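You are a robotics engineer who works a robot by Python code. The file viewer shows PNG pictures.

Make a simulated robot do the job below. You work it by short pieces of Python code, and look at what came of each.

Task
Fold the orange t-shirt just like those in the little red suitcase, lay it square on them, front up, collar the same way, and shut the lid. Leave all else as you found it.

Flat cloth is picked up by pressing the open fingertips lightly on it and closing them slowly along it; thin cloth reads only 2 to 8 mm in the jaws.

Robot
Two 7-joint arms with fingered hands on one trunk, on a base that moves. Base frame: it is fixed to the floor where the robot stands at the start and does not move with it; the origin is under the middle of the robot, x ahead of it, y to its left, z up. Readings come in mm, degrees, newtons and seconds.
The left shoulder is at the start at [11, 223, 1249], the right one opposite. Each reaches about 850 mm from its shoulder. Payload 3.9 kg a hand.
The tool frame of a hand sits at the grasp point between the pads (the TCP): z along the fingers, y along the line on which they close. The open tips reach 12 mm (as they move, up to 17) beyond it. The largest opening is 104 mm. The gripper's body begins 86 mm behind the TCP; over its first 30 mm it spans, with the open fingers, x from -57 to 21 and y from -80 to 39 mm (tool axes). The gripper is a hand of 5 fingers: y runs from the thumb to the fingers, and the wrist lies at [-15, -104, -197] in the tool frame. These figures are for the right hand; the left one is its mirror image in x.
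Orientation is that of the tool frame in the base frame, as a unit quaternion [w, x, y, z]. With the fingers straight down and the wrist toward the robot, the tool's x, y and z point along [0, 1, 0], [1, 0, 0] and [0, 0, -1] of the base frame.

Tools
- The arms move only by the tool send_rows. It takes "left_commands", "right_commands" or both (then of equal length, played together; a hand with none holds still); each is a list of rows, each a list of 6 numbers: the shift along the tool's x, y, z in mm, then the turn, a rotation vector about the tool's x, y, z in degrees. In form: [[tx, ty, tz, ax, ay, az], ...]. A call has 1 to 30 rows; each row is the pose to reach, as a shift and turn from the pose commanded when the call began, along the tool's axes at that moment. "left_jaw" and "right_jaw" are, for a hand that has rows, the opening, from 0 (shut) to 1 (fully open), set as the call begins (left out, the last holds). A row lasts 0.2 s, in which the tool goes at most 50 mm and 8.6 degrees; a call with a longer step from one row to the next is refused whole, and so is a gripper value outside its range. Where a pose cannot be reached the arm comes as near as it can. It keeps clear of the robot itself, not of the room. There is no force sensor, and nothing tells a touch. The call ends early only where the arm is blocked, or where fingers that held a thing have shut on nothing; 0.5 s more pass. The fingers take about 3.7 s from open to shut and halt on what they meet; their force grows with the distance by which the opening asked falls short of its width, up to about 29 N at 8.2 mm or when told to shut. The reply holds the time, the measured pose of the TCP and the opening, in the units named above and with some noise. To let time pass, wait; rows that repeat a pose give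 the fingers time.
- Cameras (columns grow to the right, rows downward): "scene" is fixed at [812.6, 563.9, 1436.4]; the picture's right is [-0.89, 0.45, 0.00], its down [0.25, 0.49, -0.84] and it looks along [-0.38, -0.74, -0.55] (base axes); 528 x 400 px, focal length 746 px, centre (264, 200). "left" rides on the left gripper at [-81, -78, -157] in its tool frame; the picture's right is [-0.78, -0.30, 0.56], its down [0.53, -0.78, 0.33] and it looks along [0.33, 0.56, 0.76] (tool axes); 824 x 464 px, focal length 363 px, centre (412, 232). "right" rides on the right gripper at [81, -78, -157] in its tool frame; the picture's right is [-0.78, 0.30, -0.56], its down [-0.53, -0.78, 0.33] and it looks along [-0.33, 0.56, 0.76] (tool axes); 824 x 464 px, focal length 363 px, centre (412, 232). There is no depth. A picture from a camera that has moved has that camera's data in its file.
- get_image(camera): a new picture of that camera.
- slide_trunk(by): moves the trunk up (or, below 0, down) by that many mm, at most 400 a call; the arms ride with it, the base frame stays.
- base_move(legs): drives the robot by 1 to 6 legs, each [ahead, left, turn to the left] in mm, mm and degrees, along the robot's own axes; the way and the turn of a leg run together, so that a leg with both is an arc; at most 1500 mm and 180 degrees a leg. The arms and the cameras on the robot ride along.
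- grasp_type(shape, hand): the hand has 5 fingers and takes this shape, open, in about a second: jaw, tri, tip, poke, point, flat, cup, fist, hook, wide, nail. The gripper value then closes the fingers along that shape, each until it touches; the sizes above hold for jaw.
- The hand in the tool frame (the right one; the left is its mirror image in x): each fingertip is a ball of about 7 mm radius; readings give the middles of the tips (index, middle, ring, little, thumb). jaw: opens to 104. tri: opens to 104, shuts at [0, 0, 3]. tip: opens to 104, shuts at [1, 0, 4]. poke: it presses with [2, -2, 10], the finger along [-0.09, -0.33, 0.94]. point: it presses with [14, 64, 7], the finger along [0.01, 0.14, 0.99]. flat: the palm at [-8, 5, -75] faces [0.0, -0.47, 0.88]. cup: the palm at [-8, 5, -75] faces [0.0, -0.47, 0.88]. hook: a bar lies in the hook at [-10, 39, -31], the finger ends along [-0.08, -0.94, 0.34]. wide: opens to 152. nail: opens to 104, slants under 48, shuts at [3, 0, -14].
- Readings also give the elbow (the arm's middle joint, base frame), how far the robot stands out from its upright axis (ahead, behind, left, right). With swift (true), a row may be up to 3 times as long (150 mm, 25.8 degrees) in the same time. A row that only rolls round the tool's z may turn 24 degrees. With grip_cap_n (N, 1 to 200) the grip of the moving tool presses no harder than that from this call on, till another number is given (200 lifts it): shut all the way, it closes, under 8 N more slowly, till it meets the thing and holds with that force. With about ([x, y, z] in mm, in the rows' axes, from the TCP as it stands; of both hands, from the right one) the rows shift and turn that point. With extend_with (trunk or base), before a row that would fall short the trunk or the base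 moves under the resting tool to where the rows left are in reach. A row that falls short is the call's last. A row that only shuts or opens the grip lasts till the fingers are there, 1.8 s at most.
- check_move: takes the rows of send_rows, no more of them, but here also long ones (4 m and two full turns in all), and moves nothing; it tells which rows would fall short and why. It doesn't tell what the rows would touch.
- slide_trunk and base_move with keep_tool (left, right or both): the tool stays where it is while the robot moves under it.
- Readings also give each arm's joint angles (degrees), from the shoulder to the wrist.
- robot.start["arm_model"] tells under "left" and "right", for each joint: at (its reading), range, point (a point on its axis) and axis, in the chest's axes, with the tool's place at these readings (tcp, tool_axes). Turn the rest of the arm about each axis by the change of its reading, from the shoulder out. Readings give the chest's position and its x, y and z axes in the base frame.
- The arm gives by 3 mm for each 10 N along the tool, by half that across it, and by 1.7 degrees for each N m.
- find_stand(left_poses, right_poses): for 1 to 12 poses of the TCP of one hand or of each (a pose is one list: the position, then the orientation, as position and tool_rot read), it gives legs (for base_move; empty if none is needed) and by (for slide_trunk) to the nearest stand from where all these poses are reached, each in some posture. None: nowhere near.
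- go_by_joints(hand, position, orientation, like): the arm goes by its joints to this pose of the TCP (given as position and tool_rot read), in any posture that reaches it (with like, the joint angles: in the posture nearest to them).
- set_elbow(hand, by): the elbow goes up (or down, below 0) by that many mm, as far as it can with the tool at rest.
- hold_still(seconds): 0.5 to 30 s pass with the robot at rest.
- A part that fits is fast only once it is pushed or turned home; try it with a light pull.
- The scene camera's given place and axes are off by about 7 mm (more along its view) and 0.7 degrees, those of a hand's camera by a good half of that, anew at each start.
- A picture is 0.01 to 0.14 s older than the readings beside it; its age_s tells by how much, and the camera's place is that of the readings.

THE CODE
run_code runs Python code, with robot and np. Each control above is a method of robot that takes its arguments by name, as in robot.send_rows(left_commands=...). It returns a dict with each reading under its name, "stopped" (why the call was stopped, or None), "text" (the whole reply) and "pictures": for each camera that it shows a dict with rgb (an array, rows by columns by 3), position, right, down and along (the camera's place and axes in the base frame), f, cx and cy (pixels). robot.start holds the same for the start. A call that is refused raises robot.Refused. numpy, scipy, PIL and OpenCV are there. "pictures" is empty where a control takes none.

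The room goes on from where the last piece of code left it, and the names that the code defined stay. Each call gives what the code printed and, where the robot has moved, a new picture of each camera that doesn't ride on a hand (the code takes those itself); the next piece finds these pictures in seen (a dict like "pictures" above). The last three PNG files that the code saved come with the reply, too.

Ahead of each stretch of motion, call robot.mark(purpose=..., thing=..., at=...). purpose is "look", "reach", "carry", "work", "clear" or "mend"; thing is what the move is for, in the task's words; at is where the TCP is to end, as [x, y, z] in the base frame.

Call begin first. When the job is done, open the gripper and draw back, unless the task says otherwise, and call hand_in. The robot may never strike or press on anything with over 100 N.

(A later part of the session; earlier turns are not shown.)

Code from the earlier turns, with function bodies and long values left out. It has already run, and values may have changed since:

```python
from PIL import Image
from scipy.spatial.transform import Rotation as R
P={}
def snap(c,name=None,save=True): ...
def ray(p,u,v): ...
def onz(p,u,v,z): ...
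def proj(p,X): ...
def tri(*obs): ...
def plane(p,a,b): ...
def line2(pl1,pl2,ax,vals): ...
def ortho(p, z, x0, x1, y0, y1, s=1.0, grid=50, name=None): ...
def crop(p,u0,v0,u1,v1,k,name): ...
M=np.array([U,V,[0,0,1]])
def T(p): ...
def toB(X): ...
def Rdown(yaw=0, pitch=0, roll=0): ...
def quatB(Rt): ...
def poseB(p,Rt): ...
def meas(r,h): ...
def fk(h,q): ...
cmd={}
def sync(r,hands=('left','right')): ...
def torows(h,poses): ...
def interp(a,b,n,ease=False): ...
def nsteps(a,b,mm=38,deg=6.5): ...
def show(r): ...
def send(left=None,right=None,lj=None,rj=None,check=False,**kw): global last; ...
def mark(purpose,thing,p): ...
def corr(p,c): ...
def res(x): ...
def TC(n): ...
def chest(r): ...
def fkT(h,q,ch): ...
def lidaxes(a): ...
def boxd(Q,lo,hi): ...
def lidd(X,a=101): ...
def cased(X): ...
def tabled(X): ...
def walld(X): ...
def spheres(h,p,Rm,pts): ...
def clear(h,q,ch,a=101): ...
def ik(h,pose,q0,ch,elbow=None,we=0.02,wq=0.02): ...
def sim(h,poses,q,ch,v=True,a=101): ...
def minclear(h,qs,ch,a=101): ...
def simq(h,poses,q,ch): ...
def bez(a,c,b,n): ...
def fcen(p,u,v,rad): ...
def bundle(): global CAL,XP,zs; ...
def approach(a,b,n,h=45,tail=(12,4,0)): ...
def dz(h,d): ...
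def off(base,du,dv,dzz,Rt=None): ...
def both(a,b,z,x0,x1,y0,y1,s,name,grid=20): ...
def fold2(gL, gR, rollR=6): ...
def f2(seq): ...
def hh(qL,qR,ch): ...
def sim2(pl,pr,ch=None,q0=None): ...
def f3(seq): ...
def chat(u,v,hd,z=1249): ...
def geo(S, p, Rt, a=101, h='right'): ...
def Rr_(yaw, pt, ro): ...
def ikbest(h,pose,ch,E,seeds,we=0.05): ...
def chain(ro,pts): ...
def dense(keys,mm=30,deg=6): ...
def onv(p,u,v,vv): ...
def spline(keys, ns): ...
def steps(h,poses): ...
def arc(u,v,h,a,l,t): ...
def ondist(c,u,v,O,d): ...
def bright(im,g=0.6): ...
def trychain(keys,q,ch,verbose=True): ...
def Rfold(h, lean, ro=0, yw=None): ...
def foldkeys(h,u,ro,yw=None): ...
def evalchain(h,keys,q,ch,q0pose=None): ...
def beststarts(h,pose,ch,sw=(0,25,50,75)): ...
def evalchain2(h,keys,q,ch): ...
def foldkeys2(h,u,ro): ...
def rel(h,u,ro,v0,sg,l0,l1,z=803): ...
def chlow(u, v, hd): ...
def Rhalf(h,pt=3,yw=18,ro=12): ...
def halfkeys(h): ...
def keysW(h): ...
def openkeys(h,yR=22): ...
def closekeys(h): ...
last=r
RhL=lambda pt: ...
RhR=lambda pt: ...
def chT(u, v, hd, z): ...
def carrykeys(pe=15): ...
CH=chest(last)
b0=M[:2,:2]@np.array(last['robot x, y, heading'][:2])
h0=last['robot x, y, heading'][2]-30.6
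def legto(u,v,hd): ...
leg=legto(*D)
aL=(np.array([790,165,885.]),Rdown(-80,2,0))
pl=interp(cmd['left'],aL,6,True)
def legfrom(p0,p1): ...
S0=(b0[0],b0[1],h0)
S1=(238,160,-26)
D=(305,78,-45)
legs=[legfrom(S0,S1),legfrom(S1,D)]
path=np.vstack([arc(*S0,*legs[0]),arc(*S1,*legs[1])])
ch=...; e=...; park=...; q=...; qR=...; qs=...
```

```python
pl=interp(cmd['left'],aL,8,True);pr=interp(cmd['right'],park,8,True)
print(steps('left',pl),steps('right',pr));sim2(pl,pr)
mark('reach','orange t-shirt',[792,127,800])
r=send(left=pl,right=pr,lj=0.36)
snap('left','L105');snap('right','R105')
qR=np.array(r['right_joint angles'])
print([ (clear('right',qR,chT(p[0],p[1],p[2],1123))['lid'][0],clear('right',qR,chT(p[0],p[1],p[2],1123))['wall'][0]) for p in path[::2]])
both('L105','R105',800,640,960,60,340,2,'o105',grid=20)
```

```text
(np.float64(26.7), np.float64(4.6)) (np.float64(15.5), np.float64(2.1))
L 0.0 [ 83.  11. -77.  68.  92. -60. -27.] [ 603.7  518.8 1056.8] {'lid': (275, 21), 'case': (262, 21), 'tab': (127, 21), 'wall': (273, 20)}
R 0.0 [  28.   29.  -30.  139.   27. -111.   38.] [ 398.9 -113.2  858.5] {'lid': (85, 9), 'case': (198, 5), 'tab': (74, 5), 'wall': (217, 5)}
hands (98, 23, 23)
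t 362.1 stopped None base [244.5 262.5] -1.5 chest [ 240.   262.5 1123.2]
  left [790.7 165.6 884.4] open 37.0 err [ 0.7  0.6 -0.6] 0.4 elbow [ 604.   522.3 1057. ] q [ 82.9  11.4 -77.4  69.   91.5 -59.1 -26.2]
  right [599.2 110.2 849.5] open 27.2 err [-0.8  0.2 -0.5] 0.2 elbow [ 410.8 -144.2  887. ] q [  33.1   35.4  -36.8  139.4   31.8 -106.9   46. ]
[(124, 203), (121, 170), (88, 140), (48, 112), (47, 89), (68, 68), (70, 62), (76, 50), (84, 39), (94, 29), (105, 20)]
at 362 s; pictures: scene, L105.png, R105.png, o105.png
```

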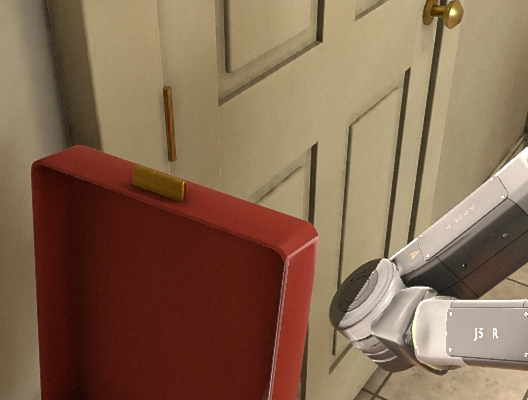

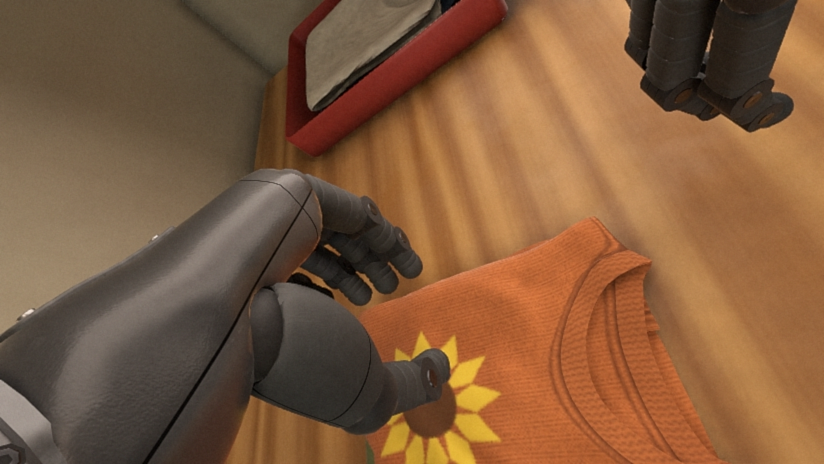

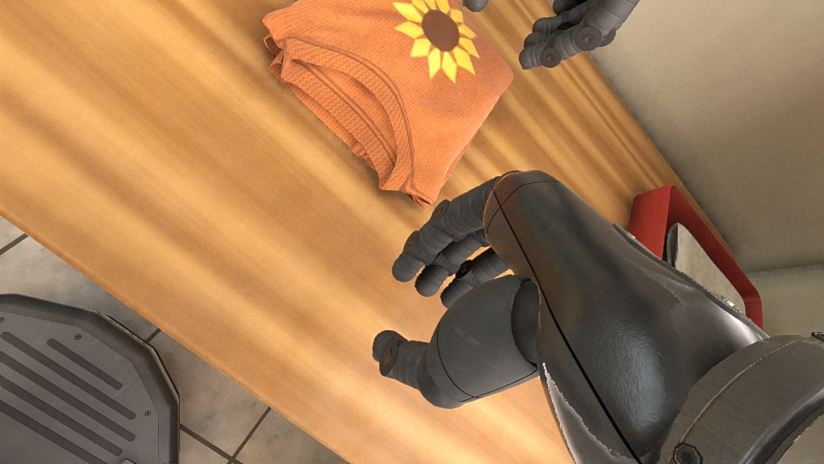

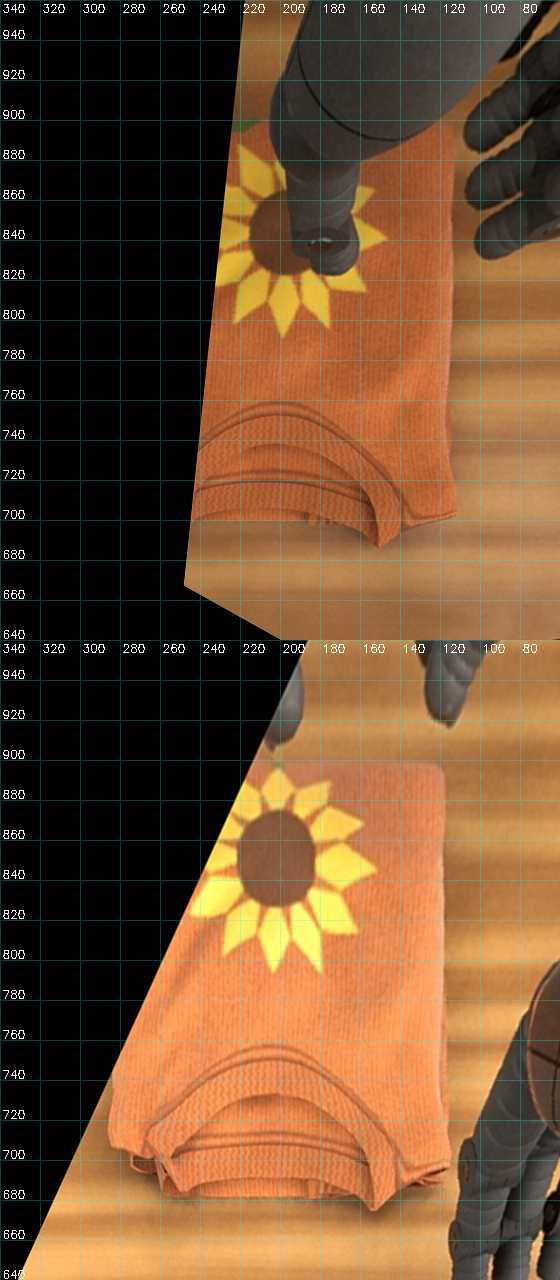

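```python
r=robot.set_elbow(hand='right',by=-32);last=r;show(r)
qR=np.array(r['right_joint angles'])
cl=[(clear('right',qR,chT(p[0],p[1],p[2],1123))['lid'][0],clear('right',qR,chT(p[0],p[1],p[2],1123))['wall'][0]) for p in path[::2]];print(cl)
if min(c[1] for c in cl)>=40:
    r=robot.base_move(legs=[[round(x,1) for x in l] for l in legs],keep_tool='left');last=r;sync(r);show(r);CH=chest(r)
    print(clear('right',r['right_joint angles'],CH))
    snap('left','L106');snap('right','R106')
```

```text
t 362.9 stopped None base [244.5 262.5] -1.5 chest [ 239.8  262.9 1123.2]
  left [790.7 166.1 884.8] open 37.0 err [ 0.7  1.1 -0.2] 0.5 elbow [ 604.   522.3 1057. ] q [ 82.9  11.4 -77.4  69.   91.5 -59.2 -26.2]
  right [599.3 110.4 849.7] open 27.2 err [-0.7  0.4 -0.3] 0.2 elbow [ 399.  -112.8  859. ] q [  28.    28.8  -30.2  139.3   27.  -111.1   38.2]
[(140, 235), (130, 202), (88, 173), (48, 146), (47, 122), (67, 102), (69, 95), (75, 83), (84, 72), (94, 61), (105, 51)]
t 369.8 stopped None base [302.7  82.8] -44.0 chest [ 299.3   87.1 1122.8]
  left [786.9 171.7 885.6] open 37.0 err [0. 0. 0.] 0.0 elbow [ 610.2  515.1 1173. ] q [ 71.5 116.4 -83.6 129.1 111.5 -37.4 -35.9]
  right [ 460.3 -269.4  850.2] open 27.2 err [0. 0. 0.] 0.0 elbow [ 162.3 -299.3  857. ] q [  27.8   28.5  -30.   139.3   26.7 -111.2   37.8]
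{'lid': (108, 23), 'case': (189, 21), 'tab': (91, 21), 'wall': (52, 5)}
at 370 s; pictures: scene, L106.png, R106.png
```

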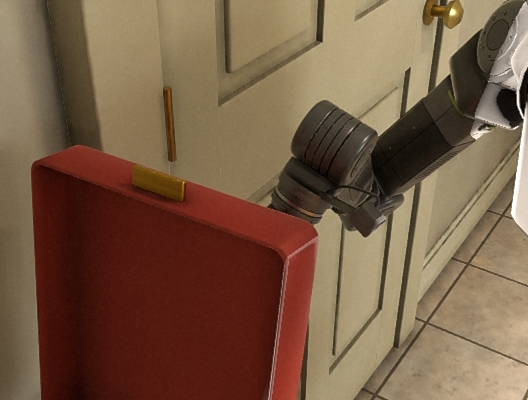

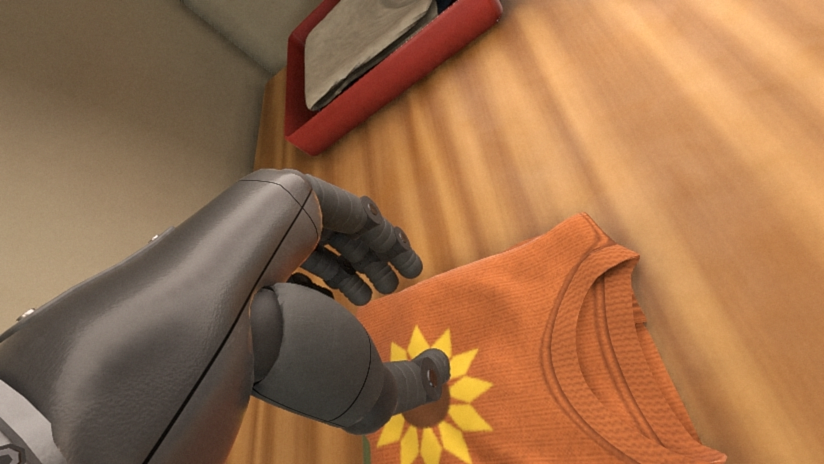

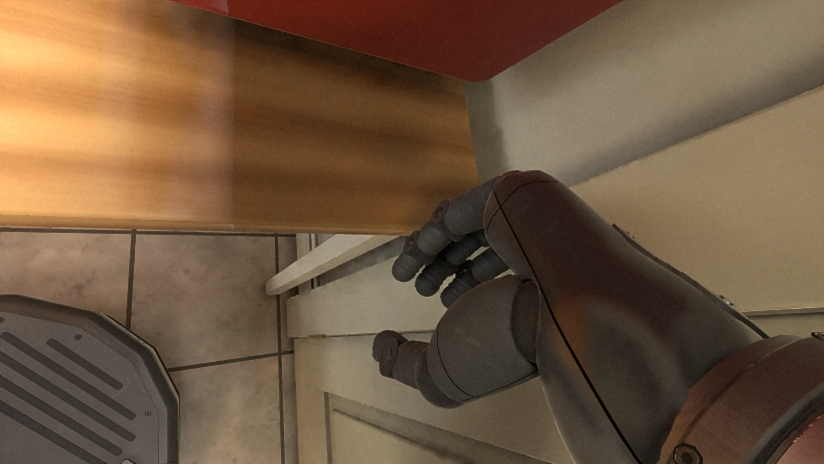

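```python
a=ortho(TC('L106'),800,640,960,60,340,2,20);b=ortho(TC('L106'),815,660,1020,-420,-100,1.75,20)
Image.fromarray(np.vstack([a,b[:,:a.shape[1]]])).save('o106.png')
print(evalchain2('left',[cmd['left']]+carrykeys(18),np.array(last['left_joint angles']),CH))
q=np.array(last['left_joint angles']);ks=[cmd['left']]+carrykeys(18)
for a_,b_ in zip(ks[:-1],ks[1:]):
    qs,e=simq('left',dense([a_,b_],30,6),q,CH);q=qs[-1];c=minclear('left',qs,CH);print(b_[0],round(e),q.round(),fkT('left',q,CH)[2][3],c)
```

```text
('e0', [91, 31, 63, 15, 52, 58, 136], (67, 23), 38, (35, 21))
[792. 127. 870.] 0 [ 70. 102. -78. 125. 103. -47. -30.] [ 676.7  481.9 1144.9] {'lid': (235, 21), 'case': (217, 21), 'tab': (108, 21), 'wall': (266, 13)}
[792. 127. 800.] 0 [ 64.  96. -84. 121.  93. -41. -26.] [ 702.6  461.6 1128.7] {'lid': (227, 21), 'case': (200, 20), 'tab': (35, 21), 'wall': (266, 13)}
[792. 139. 801.] 0 [ 65.  92. -82. 122.  86. -53. -17.] [ 715.6  449.2 1119.2] {'lid': (230, 21), 'case': (203, 20), 'tab': (29, 21), 'wall': (266, 13)}
[835. -10. 825.] 0 [ 72.  71. -77. 108.  81. -57.  -3.] [ 777.3  353.5 1074.1] {'lid': (157, 23), 'case': (67, 21), 'tab': (34, 21), 'wall': (228, 18)}
[846. -85. 890.] 0 [ 77.  64. -73. 103.  86. -56.  -7.] [ 791.7  316.2 1075.5] {'lid': (138, 23), 'case': (60, 21), 'tab': (77, 21), 'wall': (217, 13)}
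[ 846. -160.  895.] 0 [ 78.  53. -73.  94.  84. -55.  -5.] [ 803.2  252.7 1065.5] {'lid': (100, 23), 'case': (87, 21), 'tab': (133, 21), 'wall': (207, 21)}
[ 846. -250.  875.] 0 [ 76.  41. -73.  81.  81. -45.  -8.] [ 798.3  187.5 1041.3] {'lid': (80, 23), 'case': (78, 22), 'tab': (121, 21), 'wall': (122, 21)}
[ 846. -327.  833.] 0 [ 71.  28. -71.  65.  83. -34. -18.] [ 775.1  125.4 1008. ] {'lid': (67, 23), 'case': (37, 21), 'tab': (75, 22), 'wall': (51, 21)}
[ 846. -345.  835.] 0 [ 72.  25. -71.  60.  84. -34. -20.] [ 768.7  105.6 1009.8] {'lid': (66, 23), 'case': (39, 21), 'tab': (77, 22), 'wall': (33, 21)}
[ 846. -335.  900.] 0 [ 78.  28. -71.  67.  82. -40. -13.] [ 783.6  119.8 1039.9] {'lid': (71, 23), 'case': (60, 21), 'tab': (99, 22), 'wall': (36, 21)}
at 370 s; pictures: o106.png
```

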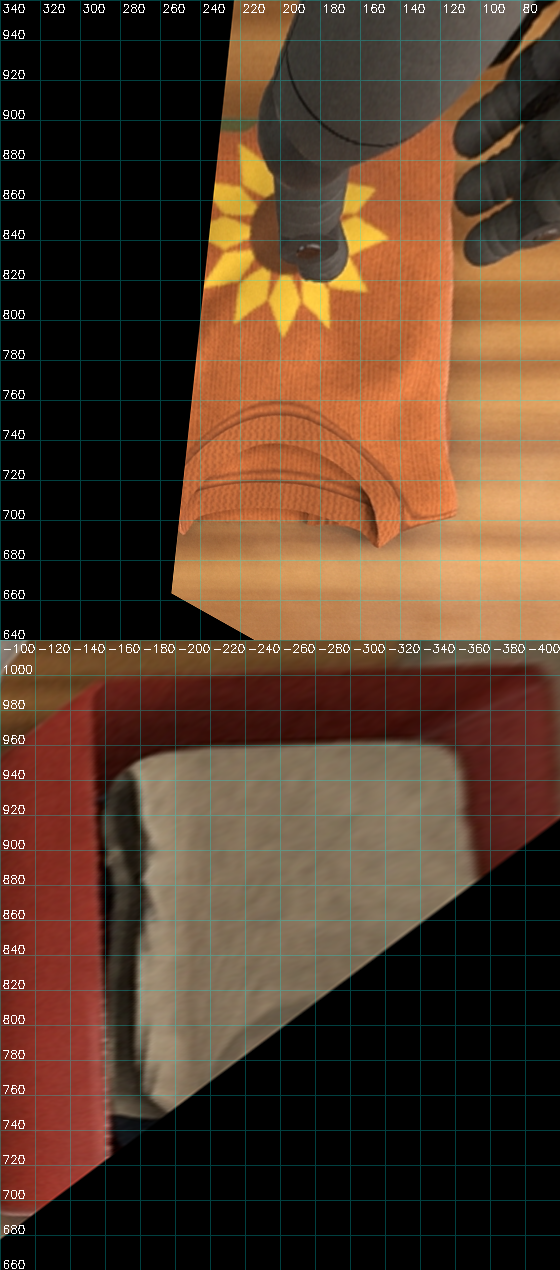

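```python
gL=(np.array([795,124,793.5]),Rdown(-90,-9,0))
pl=approach(cmd['left'],gL,5,h=65,tail=(12,4,0));print(steps('left',pl))
mark('reach','orange t-shirt',gL[0])
r=send(left=pl,lj=0.37)
print('\n'.join(l for l in last['text'].split('\n') if 'left_fingertips' in l))
snap('left','L107')
```

```text
(np.float64(20.8), np.float64(3.1))
t 371.9 stopped None base [302.6  82.8] -44.0 chest [ 299.    86.2 1122.9]
  left [795.  122.6 795.2] open 37.4 err [ 0.  -1.4  1.7] 0.2 elbow [ 709.   454.4 1126. ] q [ 61.   94.5 -81.  120.8  91.1 -41.1 -24.3]
  right [ 460.  -270.   849.8] open 27.2 err [-0.2 -0.6 -0.4] 0.0 elbow [ 161.4 -298.8  857. ] q [  27.8   28.5  -30.   139.3   26.6 -111.2   37.8]
left_fingertips: [[-5.8, 24.2, 4.3], [10.4, 26.2, 4.1], [27.6, 25.8, -0.1], [43.2, 28.1, -13.3], [-0.2, -27.1, 3.2]]
at 372 s; pictures: scene, L107.png
```

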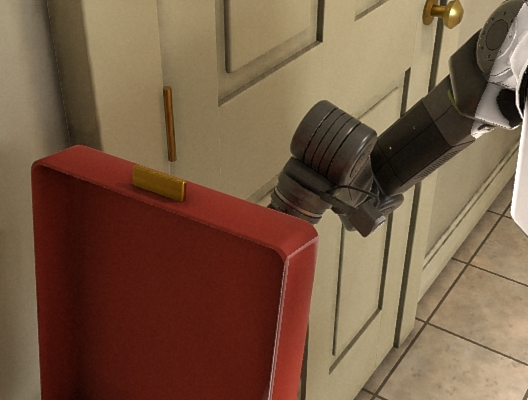

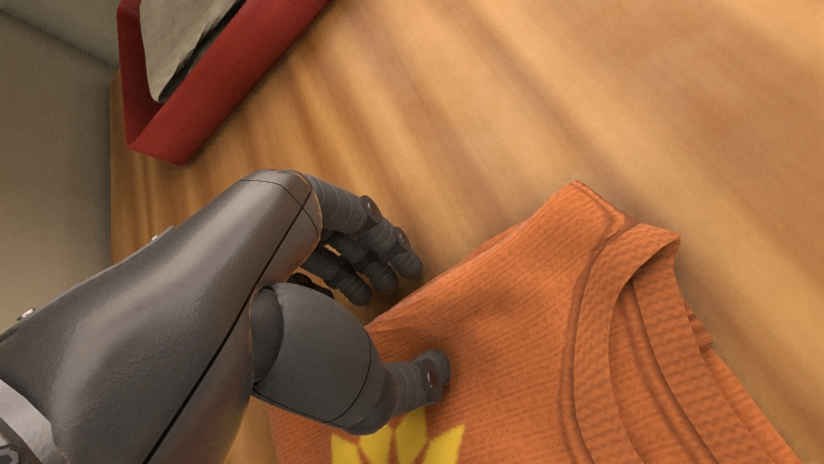

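```python
g2=(np.array([795,138,793.]),Rdown(-90,-21,0))
pl=[(gL[0]+[0,0,-0.8],gL[1])];pl+=interp(pl[0],g2,5)+[g2]*2
r=send(left=pl,lj=0,grip_cap_n=20)
print('\n'.join(l for l in last['text'].split('\n') if 'left_fingertips' in l))
snap('left','L108');crop(P['L108'],340,190,600,400,3,'c108')
```

```text
t 375.8 stopped None base [302.6  82.8] -44.0 chest [ 299.5   85.9 1122.8]
  left [795.9 136.7 794. ] open 0.0 err [ 0.9 -1.3  1. ] 0.3 elbow [ 726.6  437.  1112. ] q [ 62.2  89.6 -78.  120.7  83.  -57.1 -14.9]
  right [ 460.5 -270.2  849.8] open 27.2 err [ 0.2 -0.8 -0.4] 0.0 elbow [ 162.8 -298.4  857. ] q [  27.8   28.4  -30.   139.3   26.6 -111.3   37.8]
left_fingertips: [[-6.7, 2.5, 3.5], [13.3, 0.2, 4.2], [28.1, -0.7, 0.4], [42.9, 1.4, -12.1], [-0.4, -14.0, 3.0]]
at 377 s; pictures: scene, L108.png, c108.png
```

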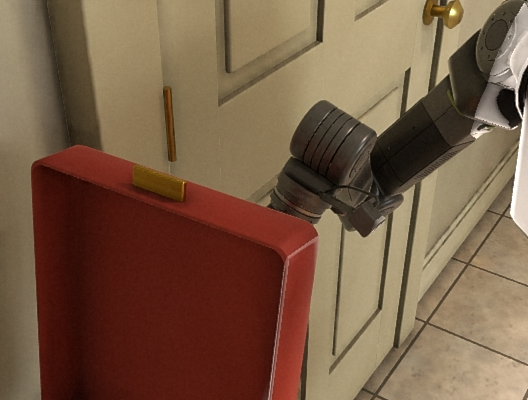

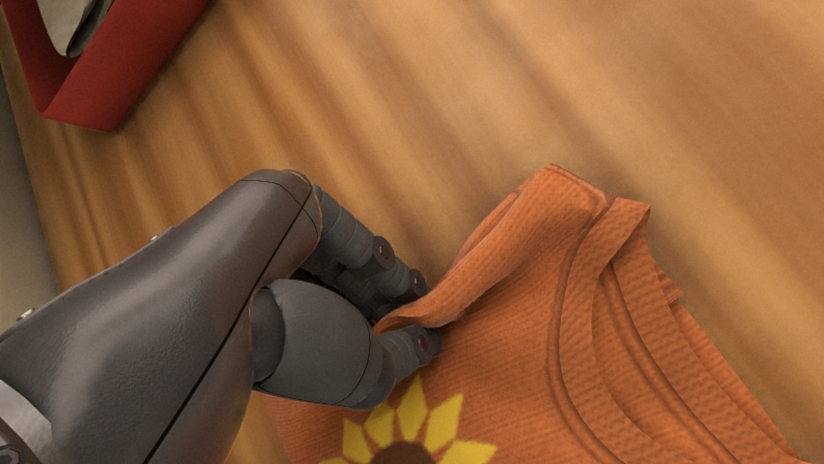

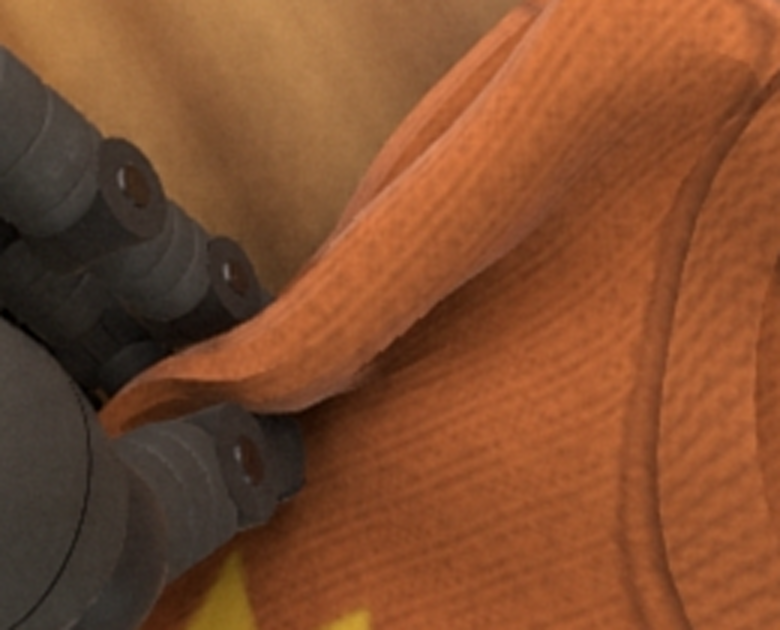

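```python
k=[g2,(np.array([797,128,815.]),Rdown(-89,-19,0)),(np.array([808,90,828.]),Rdown(-86,-16,0))]
pl=spline(k,[3,3])
mark('carry','orange t-shirt',[849,-327,833])
r=send(left=pl)
print('\n'.join(l for l in last['text'].split('\n') if 'left_fingertips' in l))
snap('left','L109');crop(P['L109'],340,130,700,430,2,'c109')
```

```text
t 379.0 stopped None base [302.6  82.8] -44.0 chest [ 299.9   85.9 1122.8]
  left [807.7  87.7 827. ] open 0.0 err [-0.3 -2.3 -1. ] 0.2 elbow [ 740.3  420.8 1103. ] q [ 65.2  85.4 -73.3 119.2  84.9 -59.3  -8.7]
  right [ 460.7 -270.2  849.8] open 27.2 err [ 0.5 -0.8 -0.4] 0.0 elbow [ 162.8 -298.4  857. ] q [  27.8   28.4  -30.   139.3   26.6 -111.3   37.8]
left_fingertips: [[-6.7, 2.5, 3.5], [13.3, 0.2, 4.2], [28.1, -0.7, 0.4], [42.9, 1.4, -12.1], [-0.4, -14.0, 3.0]]
at 380 s; pictures: scene, L109.png, c109.png
```

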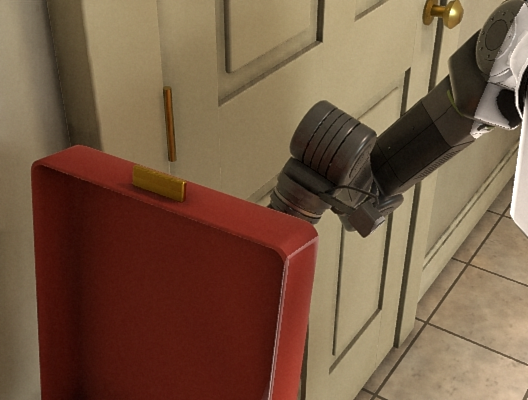

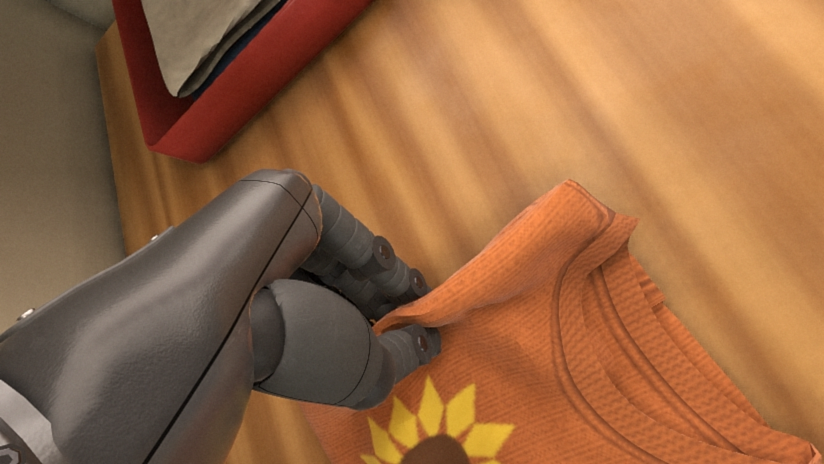

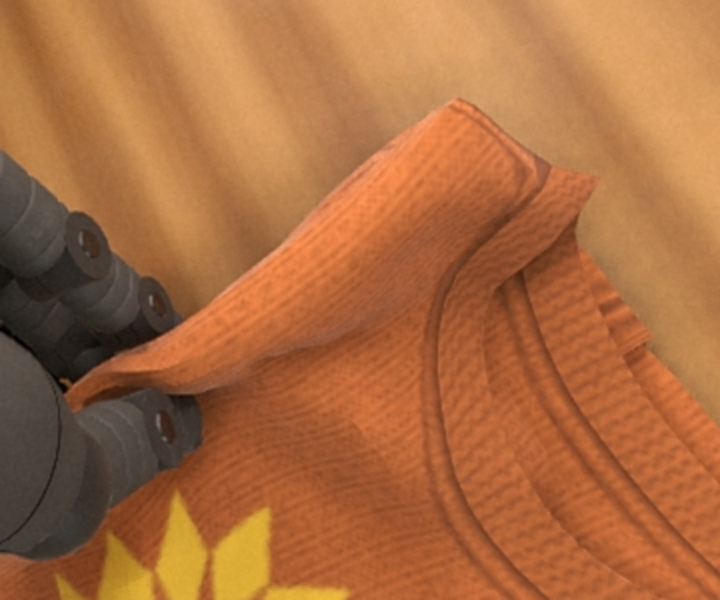

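```python
print('seam before',onz(TC('L108'),672,293,787),'now',onz(TC('L109'),653,292,787))
k=[cmd['left'],(np.array([831,25,832.]),Rdown(-84,-13,0)),(np.array([848,-40,858.]),Rdown(-87,-10,0))]
pl=spline(k,[5,5])
r=send(left=pl)
snap('left','L110')
print(TC('L110')['position'])
ortho(TC('L110'),795,660,980,-200,140,2,20,'o110');
```

```text
seam before [699.5 180.6 787. ] now [711.1 123.1 787. ]
t 386.5 stopped None base [302.6  82.8] -44.0 chest [ 300.2   85.3 1122.7]
  left [848.4 -43.2 856.4] open 0.0 err [ 0.4 -3.2 -1.6] 0.2 elbow [ 790.1  320.4 1069. ] q [ 73.5  64.9 -71.7 102.8  84.4 -64.   -7.2]
  right [ 461.  -270.7  849.5] open 27.2 err [ 0.8 -1.3 -0.7] 0.0 elbow [ 162.8 -298.4  857. ] q [  27.8   28.4  -30.   139.3   26.7 -111.3   37.8]
[ 768.8   -4.6 1013.6]
at 387 s; pictures: scene, L110.png, o110.png
```

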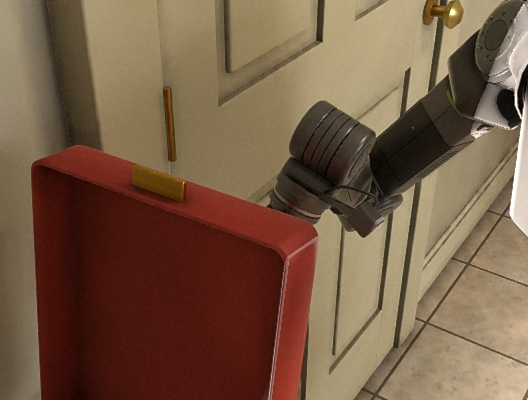

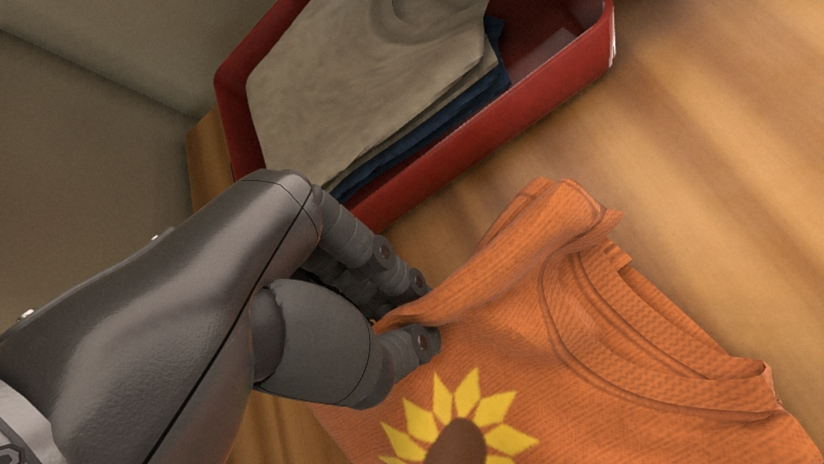

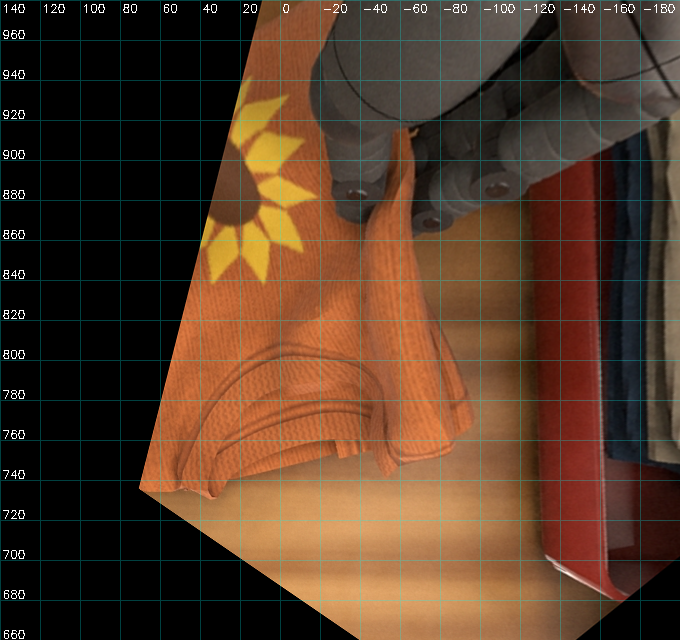

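```python
k=[cmd['left'],(np.array([850,-62,883.]),Rdown(-89,-9,0)),(np.array([851,-105,893.]),Rdown(-90,-7,0)),(np.array([851,-150,893.]),Rdown(-90,-4,0))]
pl=spline(k,[3,4,4])
r=send(left=pl)
snap('left','L111')
print(TC('L111')['position'])
ortho(TC('L111'),824,660,1020,-320,60,2,20,'o111');
```

```text
t 389.4 stopped None base [302.6  82.8] -44.0 chest [ 300.3   84.5 1122.6]
  left [ 851.1 -153.9  890.9] open 0.0 err [ 0.1 -3.9 -2.1] 0.2 elbow [ 806.3  231.8 1064. ] q [ 79.   49.3 -70.7  89.9  84.1 -64.4  -8.4]
  right [ 461.1 -271.2  849.3] open 27.2 err [ 0.8 -1.8 -0.9] 0.1 elbow [ 162.8 -298.4  857. ] q [  27.8   28.4  -30.   139.4   26.7 -111.3   37.8]
[ 773.3  -95.6 1043.3]
at 390 s; pictures: scene, L111.png, o111.png
```

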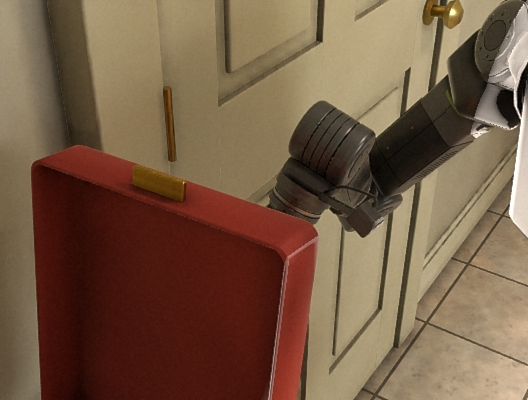

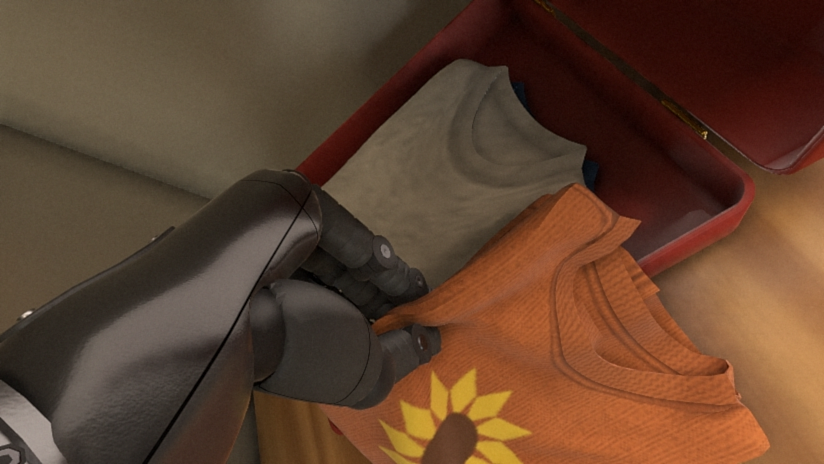

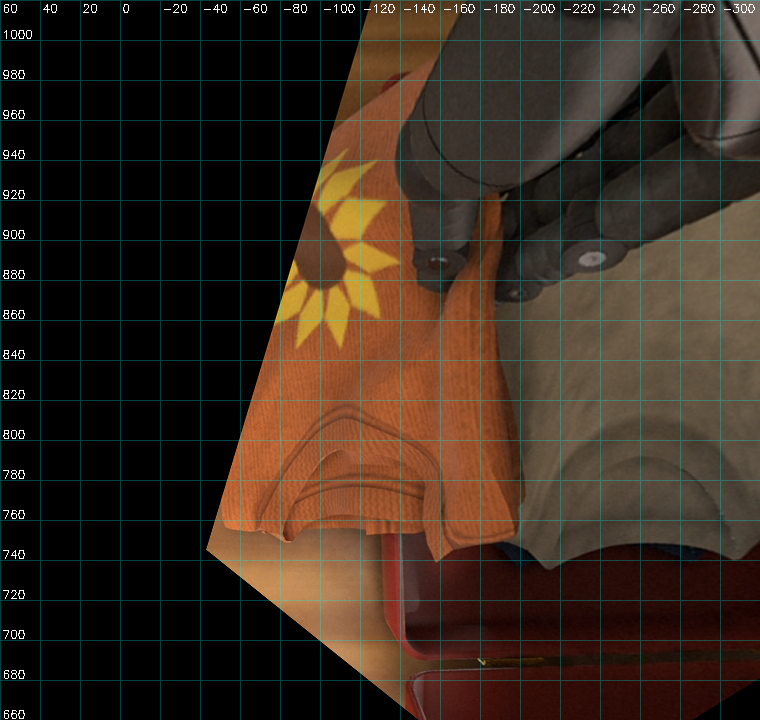

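```python
k=[cmd['left'],(np.array([849,-215,884.]),Rdown(-90,-3,0)),(np.array([848,-280,864.]),Rdown(-89,0,0))]
pl=spline(k,[5,6]);qs,e=simq('left',pl,last['left_joint angles'],chest(last));print(e,minclear('left',qs,chest(last)))
r=send(left=pl)
snap('left','L112')
ortho(TC('L112'),826,660,1020,-420,-80,2,20,'o112');
```

```text
0.0006794290681347224 {'lid': (84, 23), 'case': (58, 21), 'tab': (104, 21), 'wall': (85, 21)}
t 393.1 stopped None base [302.6  82.8] -44.0 chest [ 300.4   83.8 1122. ]
  left [ 848.5 -282.9  862.4] open 0.0 err [ 0.5 -2.9 -1.6] 0.4 elbow [ 787.3  115.3 1048. ] q [ 79.9  28.5 -72.7  66.5  80.4 -57.4 -10.9]
  right [ 460.6 -271.4  849.2] open 27.2 err [ 0.4 -2.  -1. ] 0.2 elbow [ 162.8 -298.4  856. ] q [  27.9   28.4  -30.   139.5   26.7 -111.5   37.9]
at 393 s; pictures: scene, L112.png, o112.png
```

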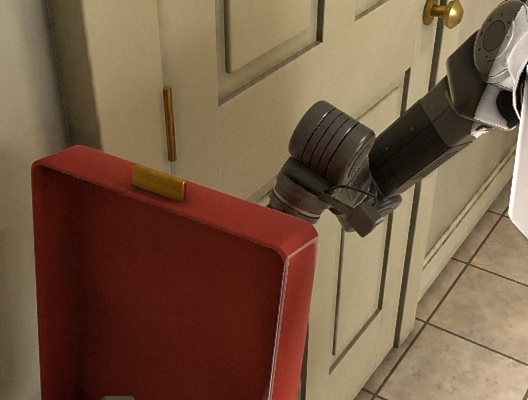

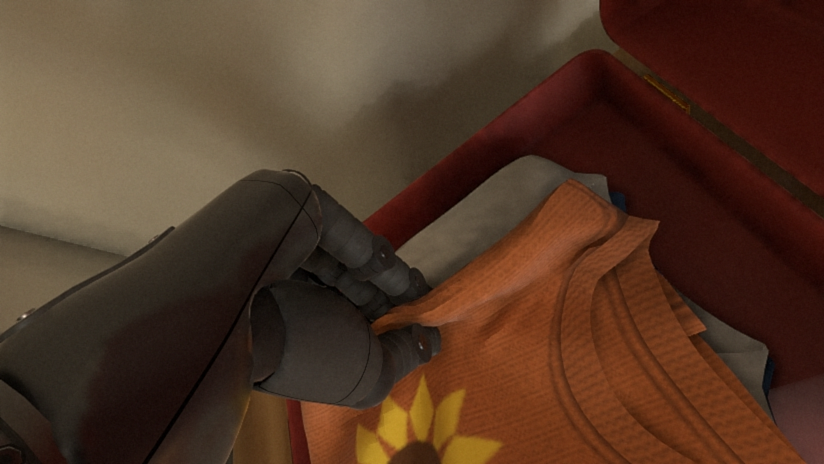

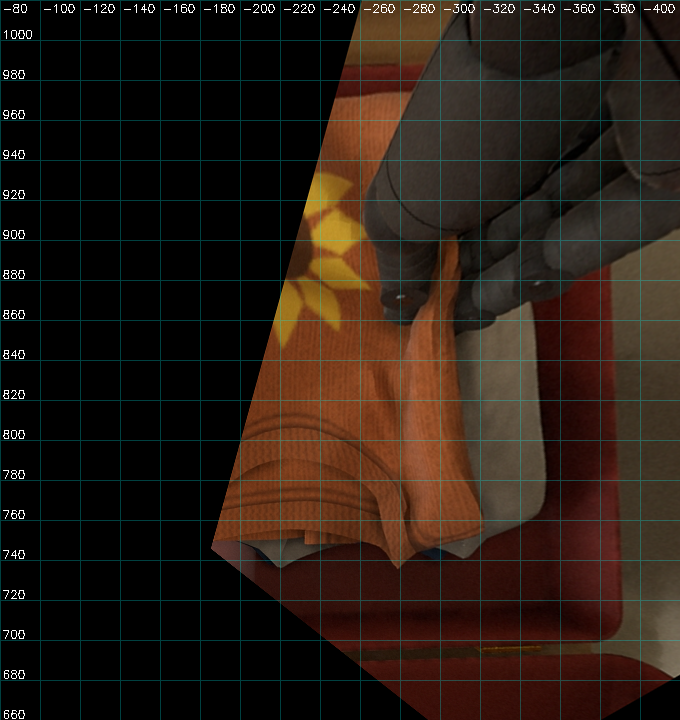

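```python
k=[cmd['left'],(np.array([847,-308,851.]),Rdown(-89,-3,0)),(np.array([847,-324,836.]),Rdown(-88.5,-7,0))]
pl=spline(k,[4,4]);qs,e=simq('left',pl,last['left_joint angles'],chest(last));print(e,minclear('left',qs,chest(last)),qs[-1].round())
r=send(left=pl)
snap('left','L113')
ortho(TC('L113'),826,660,1020,-420,-80,2,20,'o113');
```

```text
0.0018050271434790492 {'lid': (77, 23), 'case': (26, 21), 'tab': (72, 21), 'wall': (37, 21)} [ 82.  14. -74.  44.  82. -61. -19.]
t 395.3 stopped None base [302.6  82.9] -44.0 chest [ 298.6   84.9 1122.2]
  left [ 846.4 -325.7  840.9] open 0.0 err [-0.6 -1.7  4.9] 0.5 elbow [ 749.9   36.3 1056. ] q [ 82.7  13.2 -74.1  43.2  80.9 -61.5 -18. ]
  right [ 459.8 -270.9  849.5] open 27.2 err [-0.4 -1.5 -0.7] 0.1 elbow [ 162.8 -298.4  856. ] q [  27.9   28.4  -30.   139.4   26.7 -111.4   37.8]
at 396 s; pictures: scene, L113.png, o113.png
```

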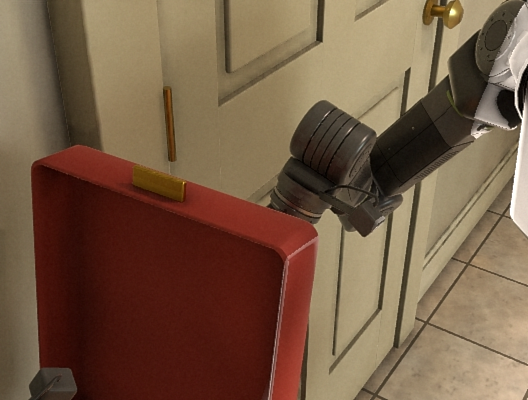

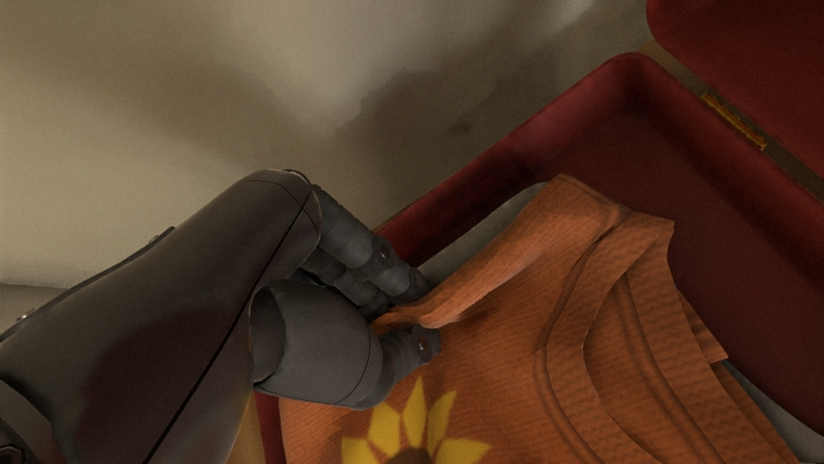

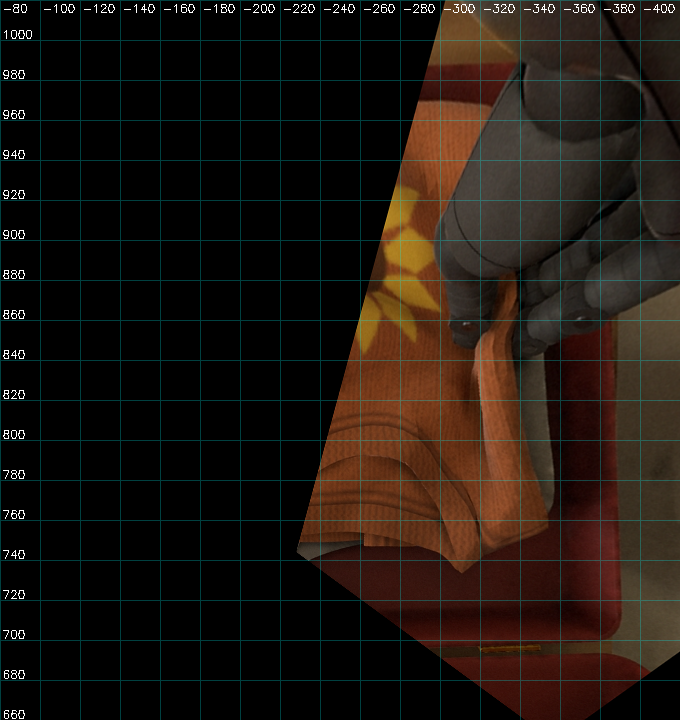

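```python
CH=chest(last)
a=(np.array([847,-325,846.]),Rdown(-88.5,-5,0));b=(np.array([847,-336,849.]),Rdown(-88.5,4,0))
r=send(left=[a])
pl=interp(a,b,5)+[off(b,0,-3,8),off(b,0,-4,20),off(b,0,0,40)]
pl+=bez(pl[-1],[845,-320,950],(np.array([815,-170,955.]),Rdown(-85,0,0)),8)
qs,e=simq('left',pl,last['left_joint angles'],CH);print(steps('left',pl),e,minclear('left',qs,CH),qs[-1].round())
mark('clear','orange t-shirt',pl[-1][0])
r=send(left=pl,lj=0.28)
snap('left','L114')
ortho(TC('L114'),838,660,1020,-420,-80,2,20,'o114');
```

```text
t 396.1 stopped None base [302.7  82.8] -44.1 chest [ 300.4   83.3 1121.8]
  left [ 846.4 -328.4  844.4] open 0.0 err [-0.6 -3.4 -1.6] 0.4 elbow [ 754.5   44.1 1054. ] q [ 82.2  15.  -73.4  46.5  80.7 -60.2 -16.8]
  right [ 460.7 -272.1  849. ] open 27.2 err [ 0.5 -2.7 -1.2] 0.2 elbow [ 163.1 -299.8  856. ] q [  28.    28.4  -29.9  139.5   26.8 -111.5   37.8]
(np.float64(36.2), np.float64(1.8)) 0.002052065499347444 {'lid': (71, 23), 'case': (39, 21), 'tab': (85, 21), 'wall': (28, 21)} [ 84.  49. -69.  98.  81. -67.   6.]
t 400.1 stopped None base [302.6  82.8] -44.0 chest [ 300.1   84.3 1123.1]
  left [ 815.3 -172.9  953.3] open 29.2 err [ 0.3 -2.9 -1.7] 0.3 elbow [ 808.7  228.1 1085. ] q [ 84.4  49.1 -69.7  98.6  80.1 -66.6   7.5]
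  right [ 460.9 -271.6  849. ] open 27.2 err [ 0.6 -2.2 -1.2] 0.2 elbow [ 161.4 -298.8  857. ] q [  27.7   28.5  -30.   139.3   26.6 -111.2   37.8]
at 400 s; pictures: scene, L114.png, o114.png
```

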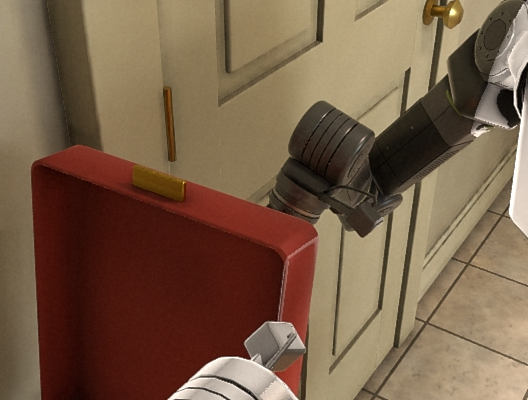

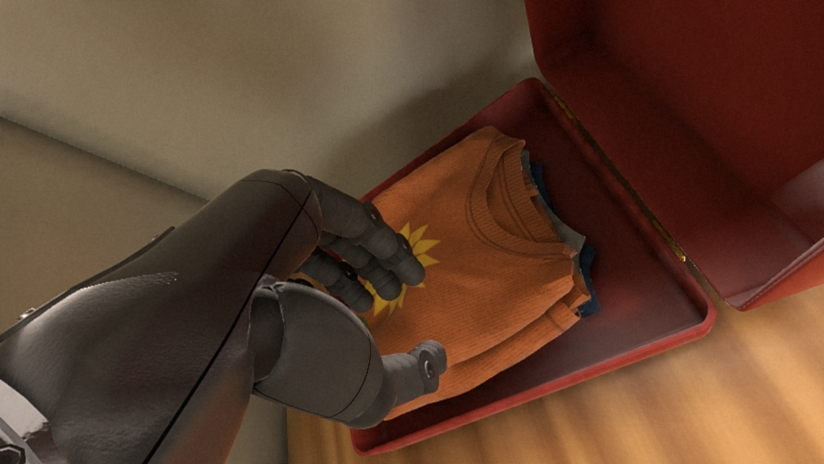

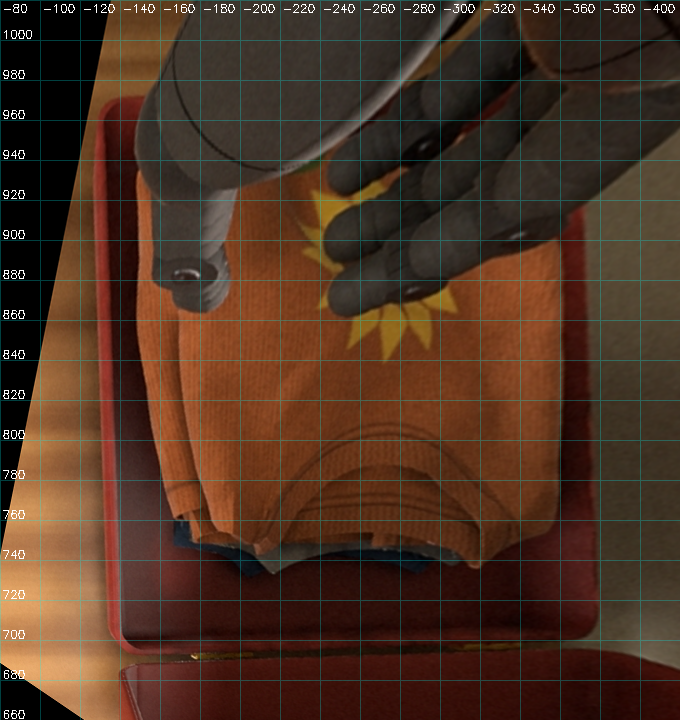

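```python
CH=chest(last)
pl=interp(cmd['left'],(np.array([835,-45,935.]),Rdown(-95,0,0)),6,True)
qs,e=simq('left',pl,last['left_joint angles'],CH);print(e,minclear('left',qs,CH),qs[-1].round())
mark('clear','orange t-shirt',pl[-1][0])
r=send(left=pl)
snap('left','L115')
a=ortho(TC('L115'),835,660,1020,-420,-80,2,20,'o115')
```

```text
0.0018809673420811304 {'lid': (81, 23), 'case': (136, 21), 'tab': (176, 21), 'wall': (210, 21)} [ 77.  70. -66. 107.  97. -63. -18.]
t 402.4 stopped None base [302.6  82.8] -44.0 chest [ 300.    85.4 1123.1]
  left [834.9 -48.  934.1] open 29.2 err [-0.1 -3.  -0.9] 0.1 elbow [ 783.3  344.2 1086. ] q [ 75.9  69.6 -64.5 106.6  96.2 -63.7 -17.2]
  right [ 460.9 -270.6  849.5] open 27.2 err [ 0.7 -1.2 -0.7] 0.1 elbow [ 161.4 -298.8  857. ] q [  27.7   28.5  -30.   139.3   26.6 -111.2   37.8]
at 402 s; pictures: scene, L115.png, o115.png
```

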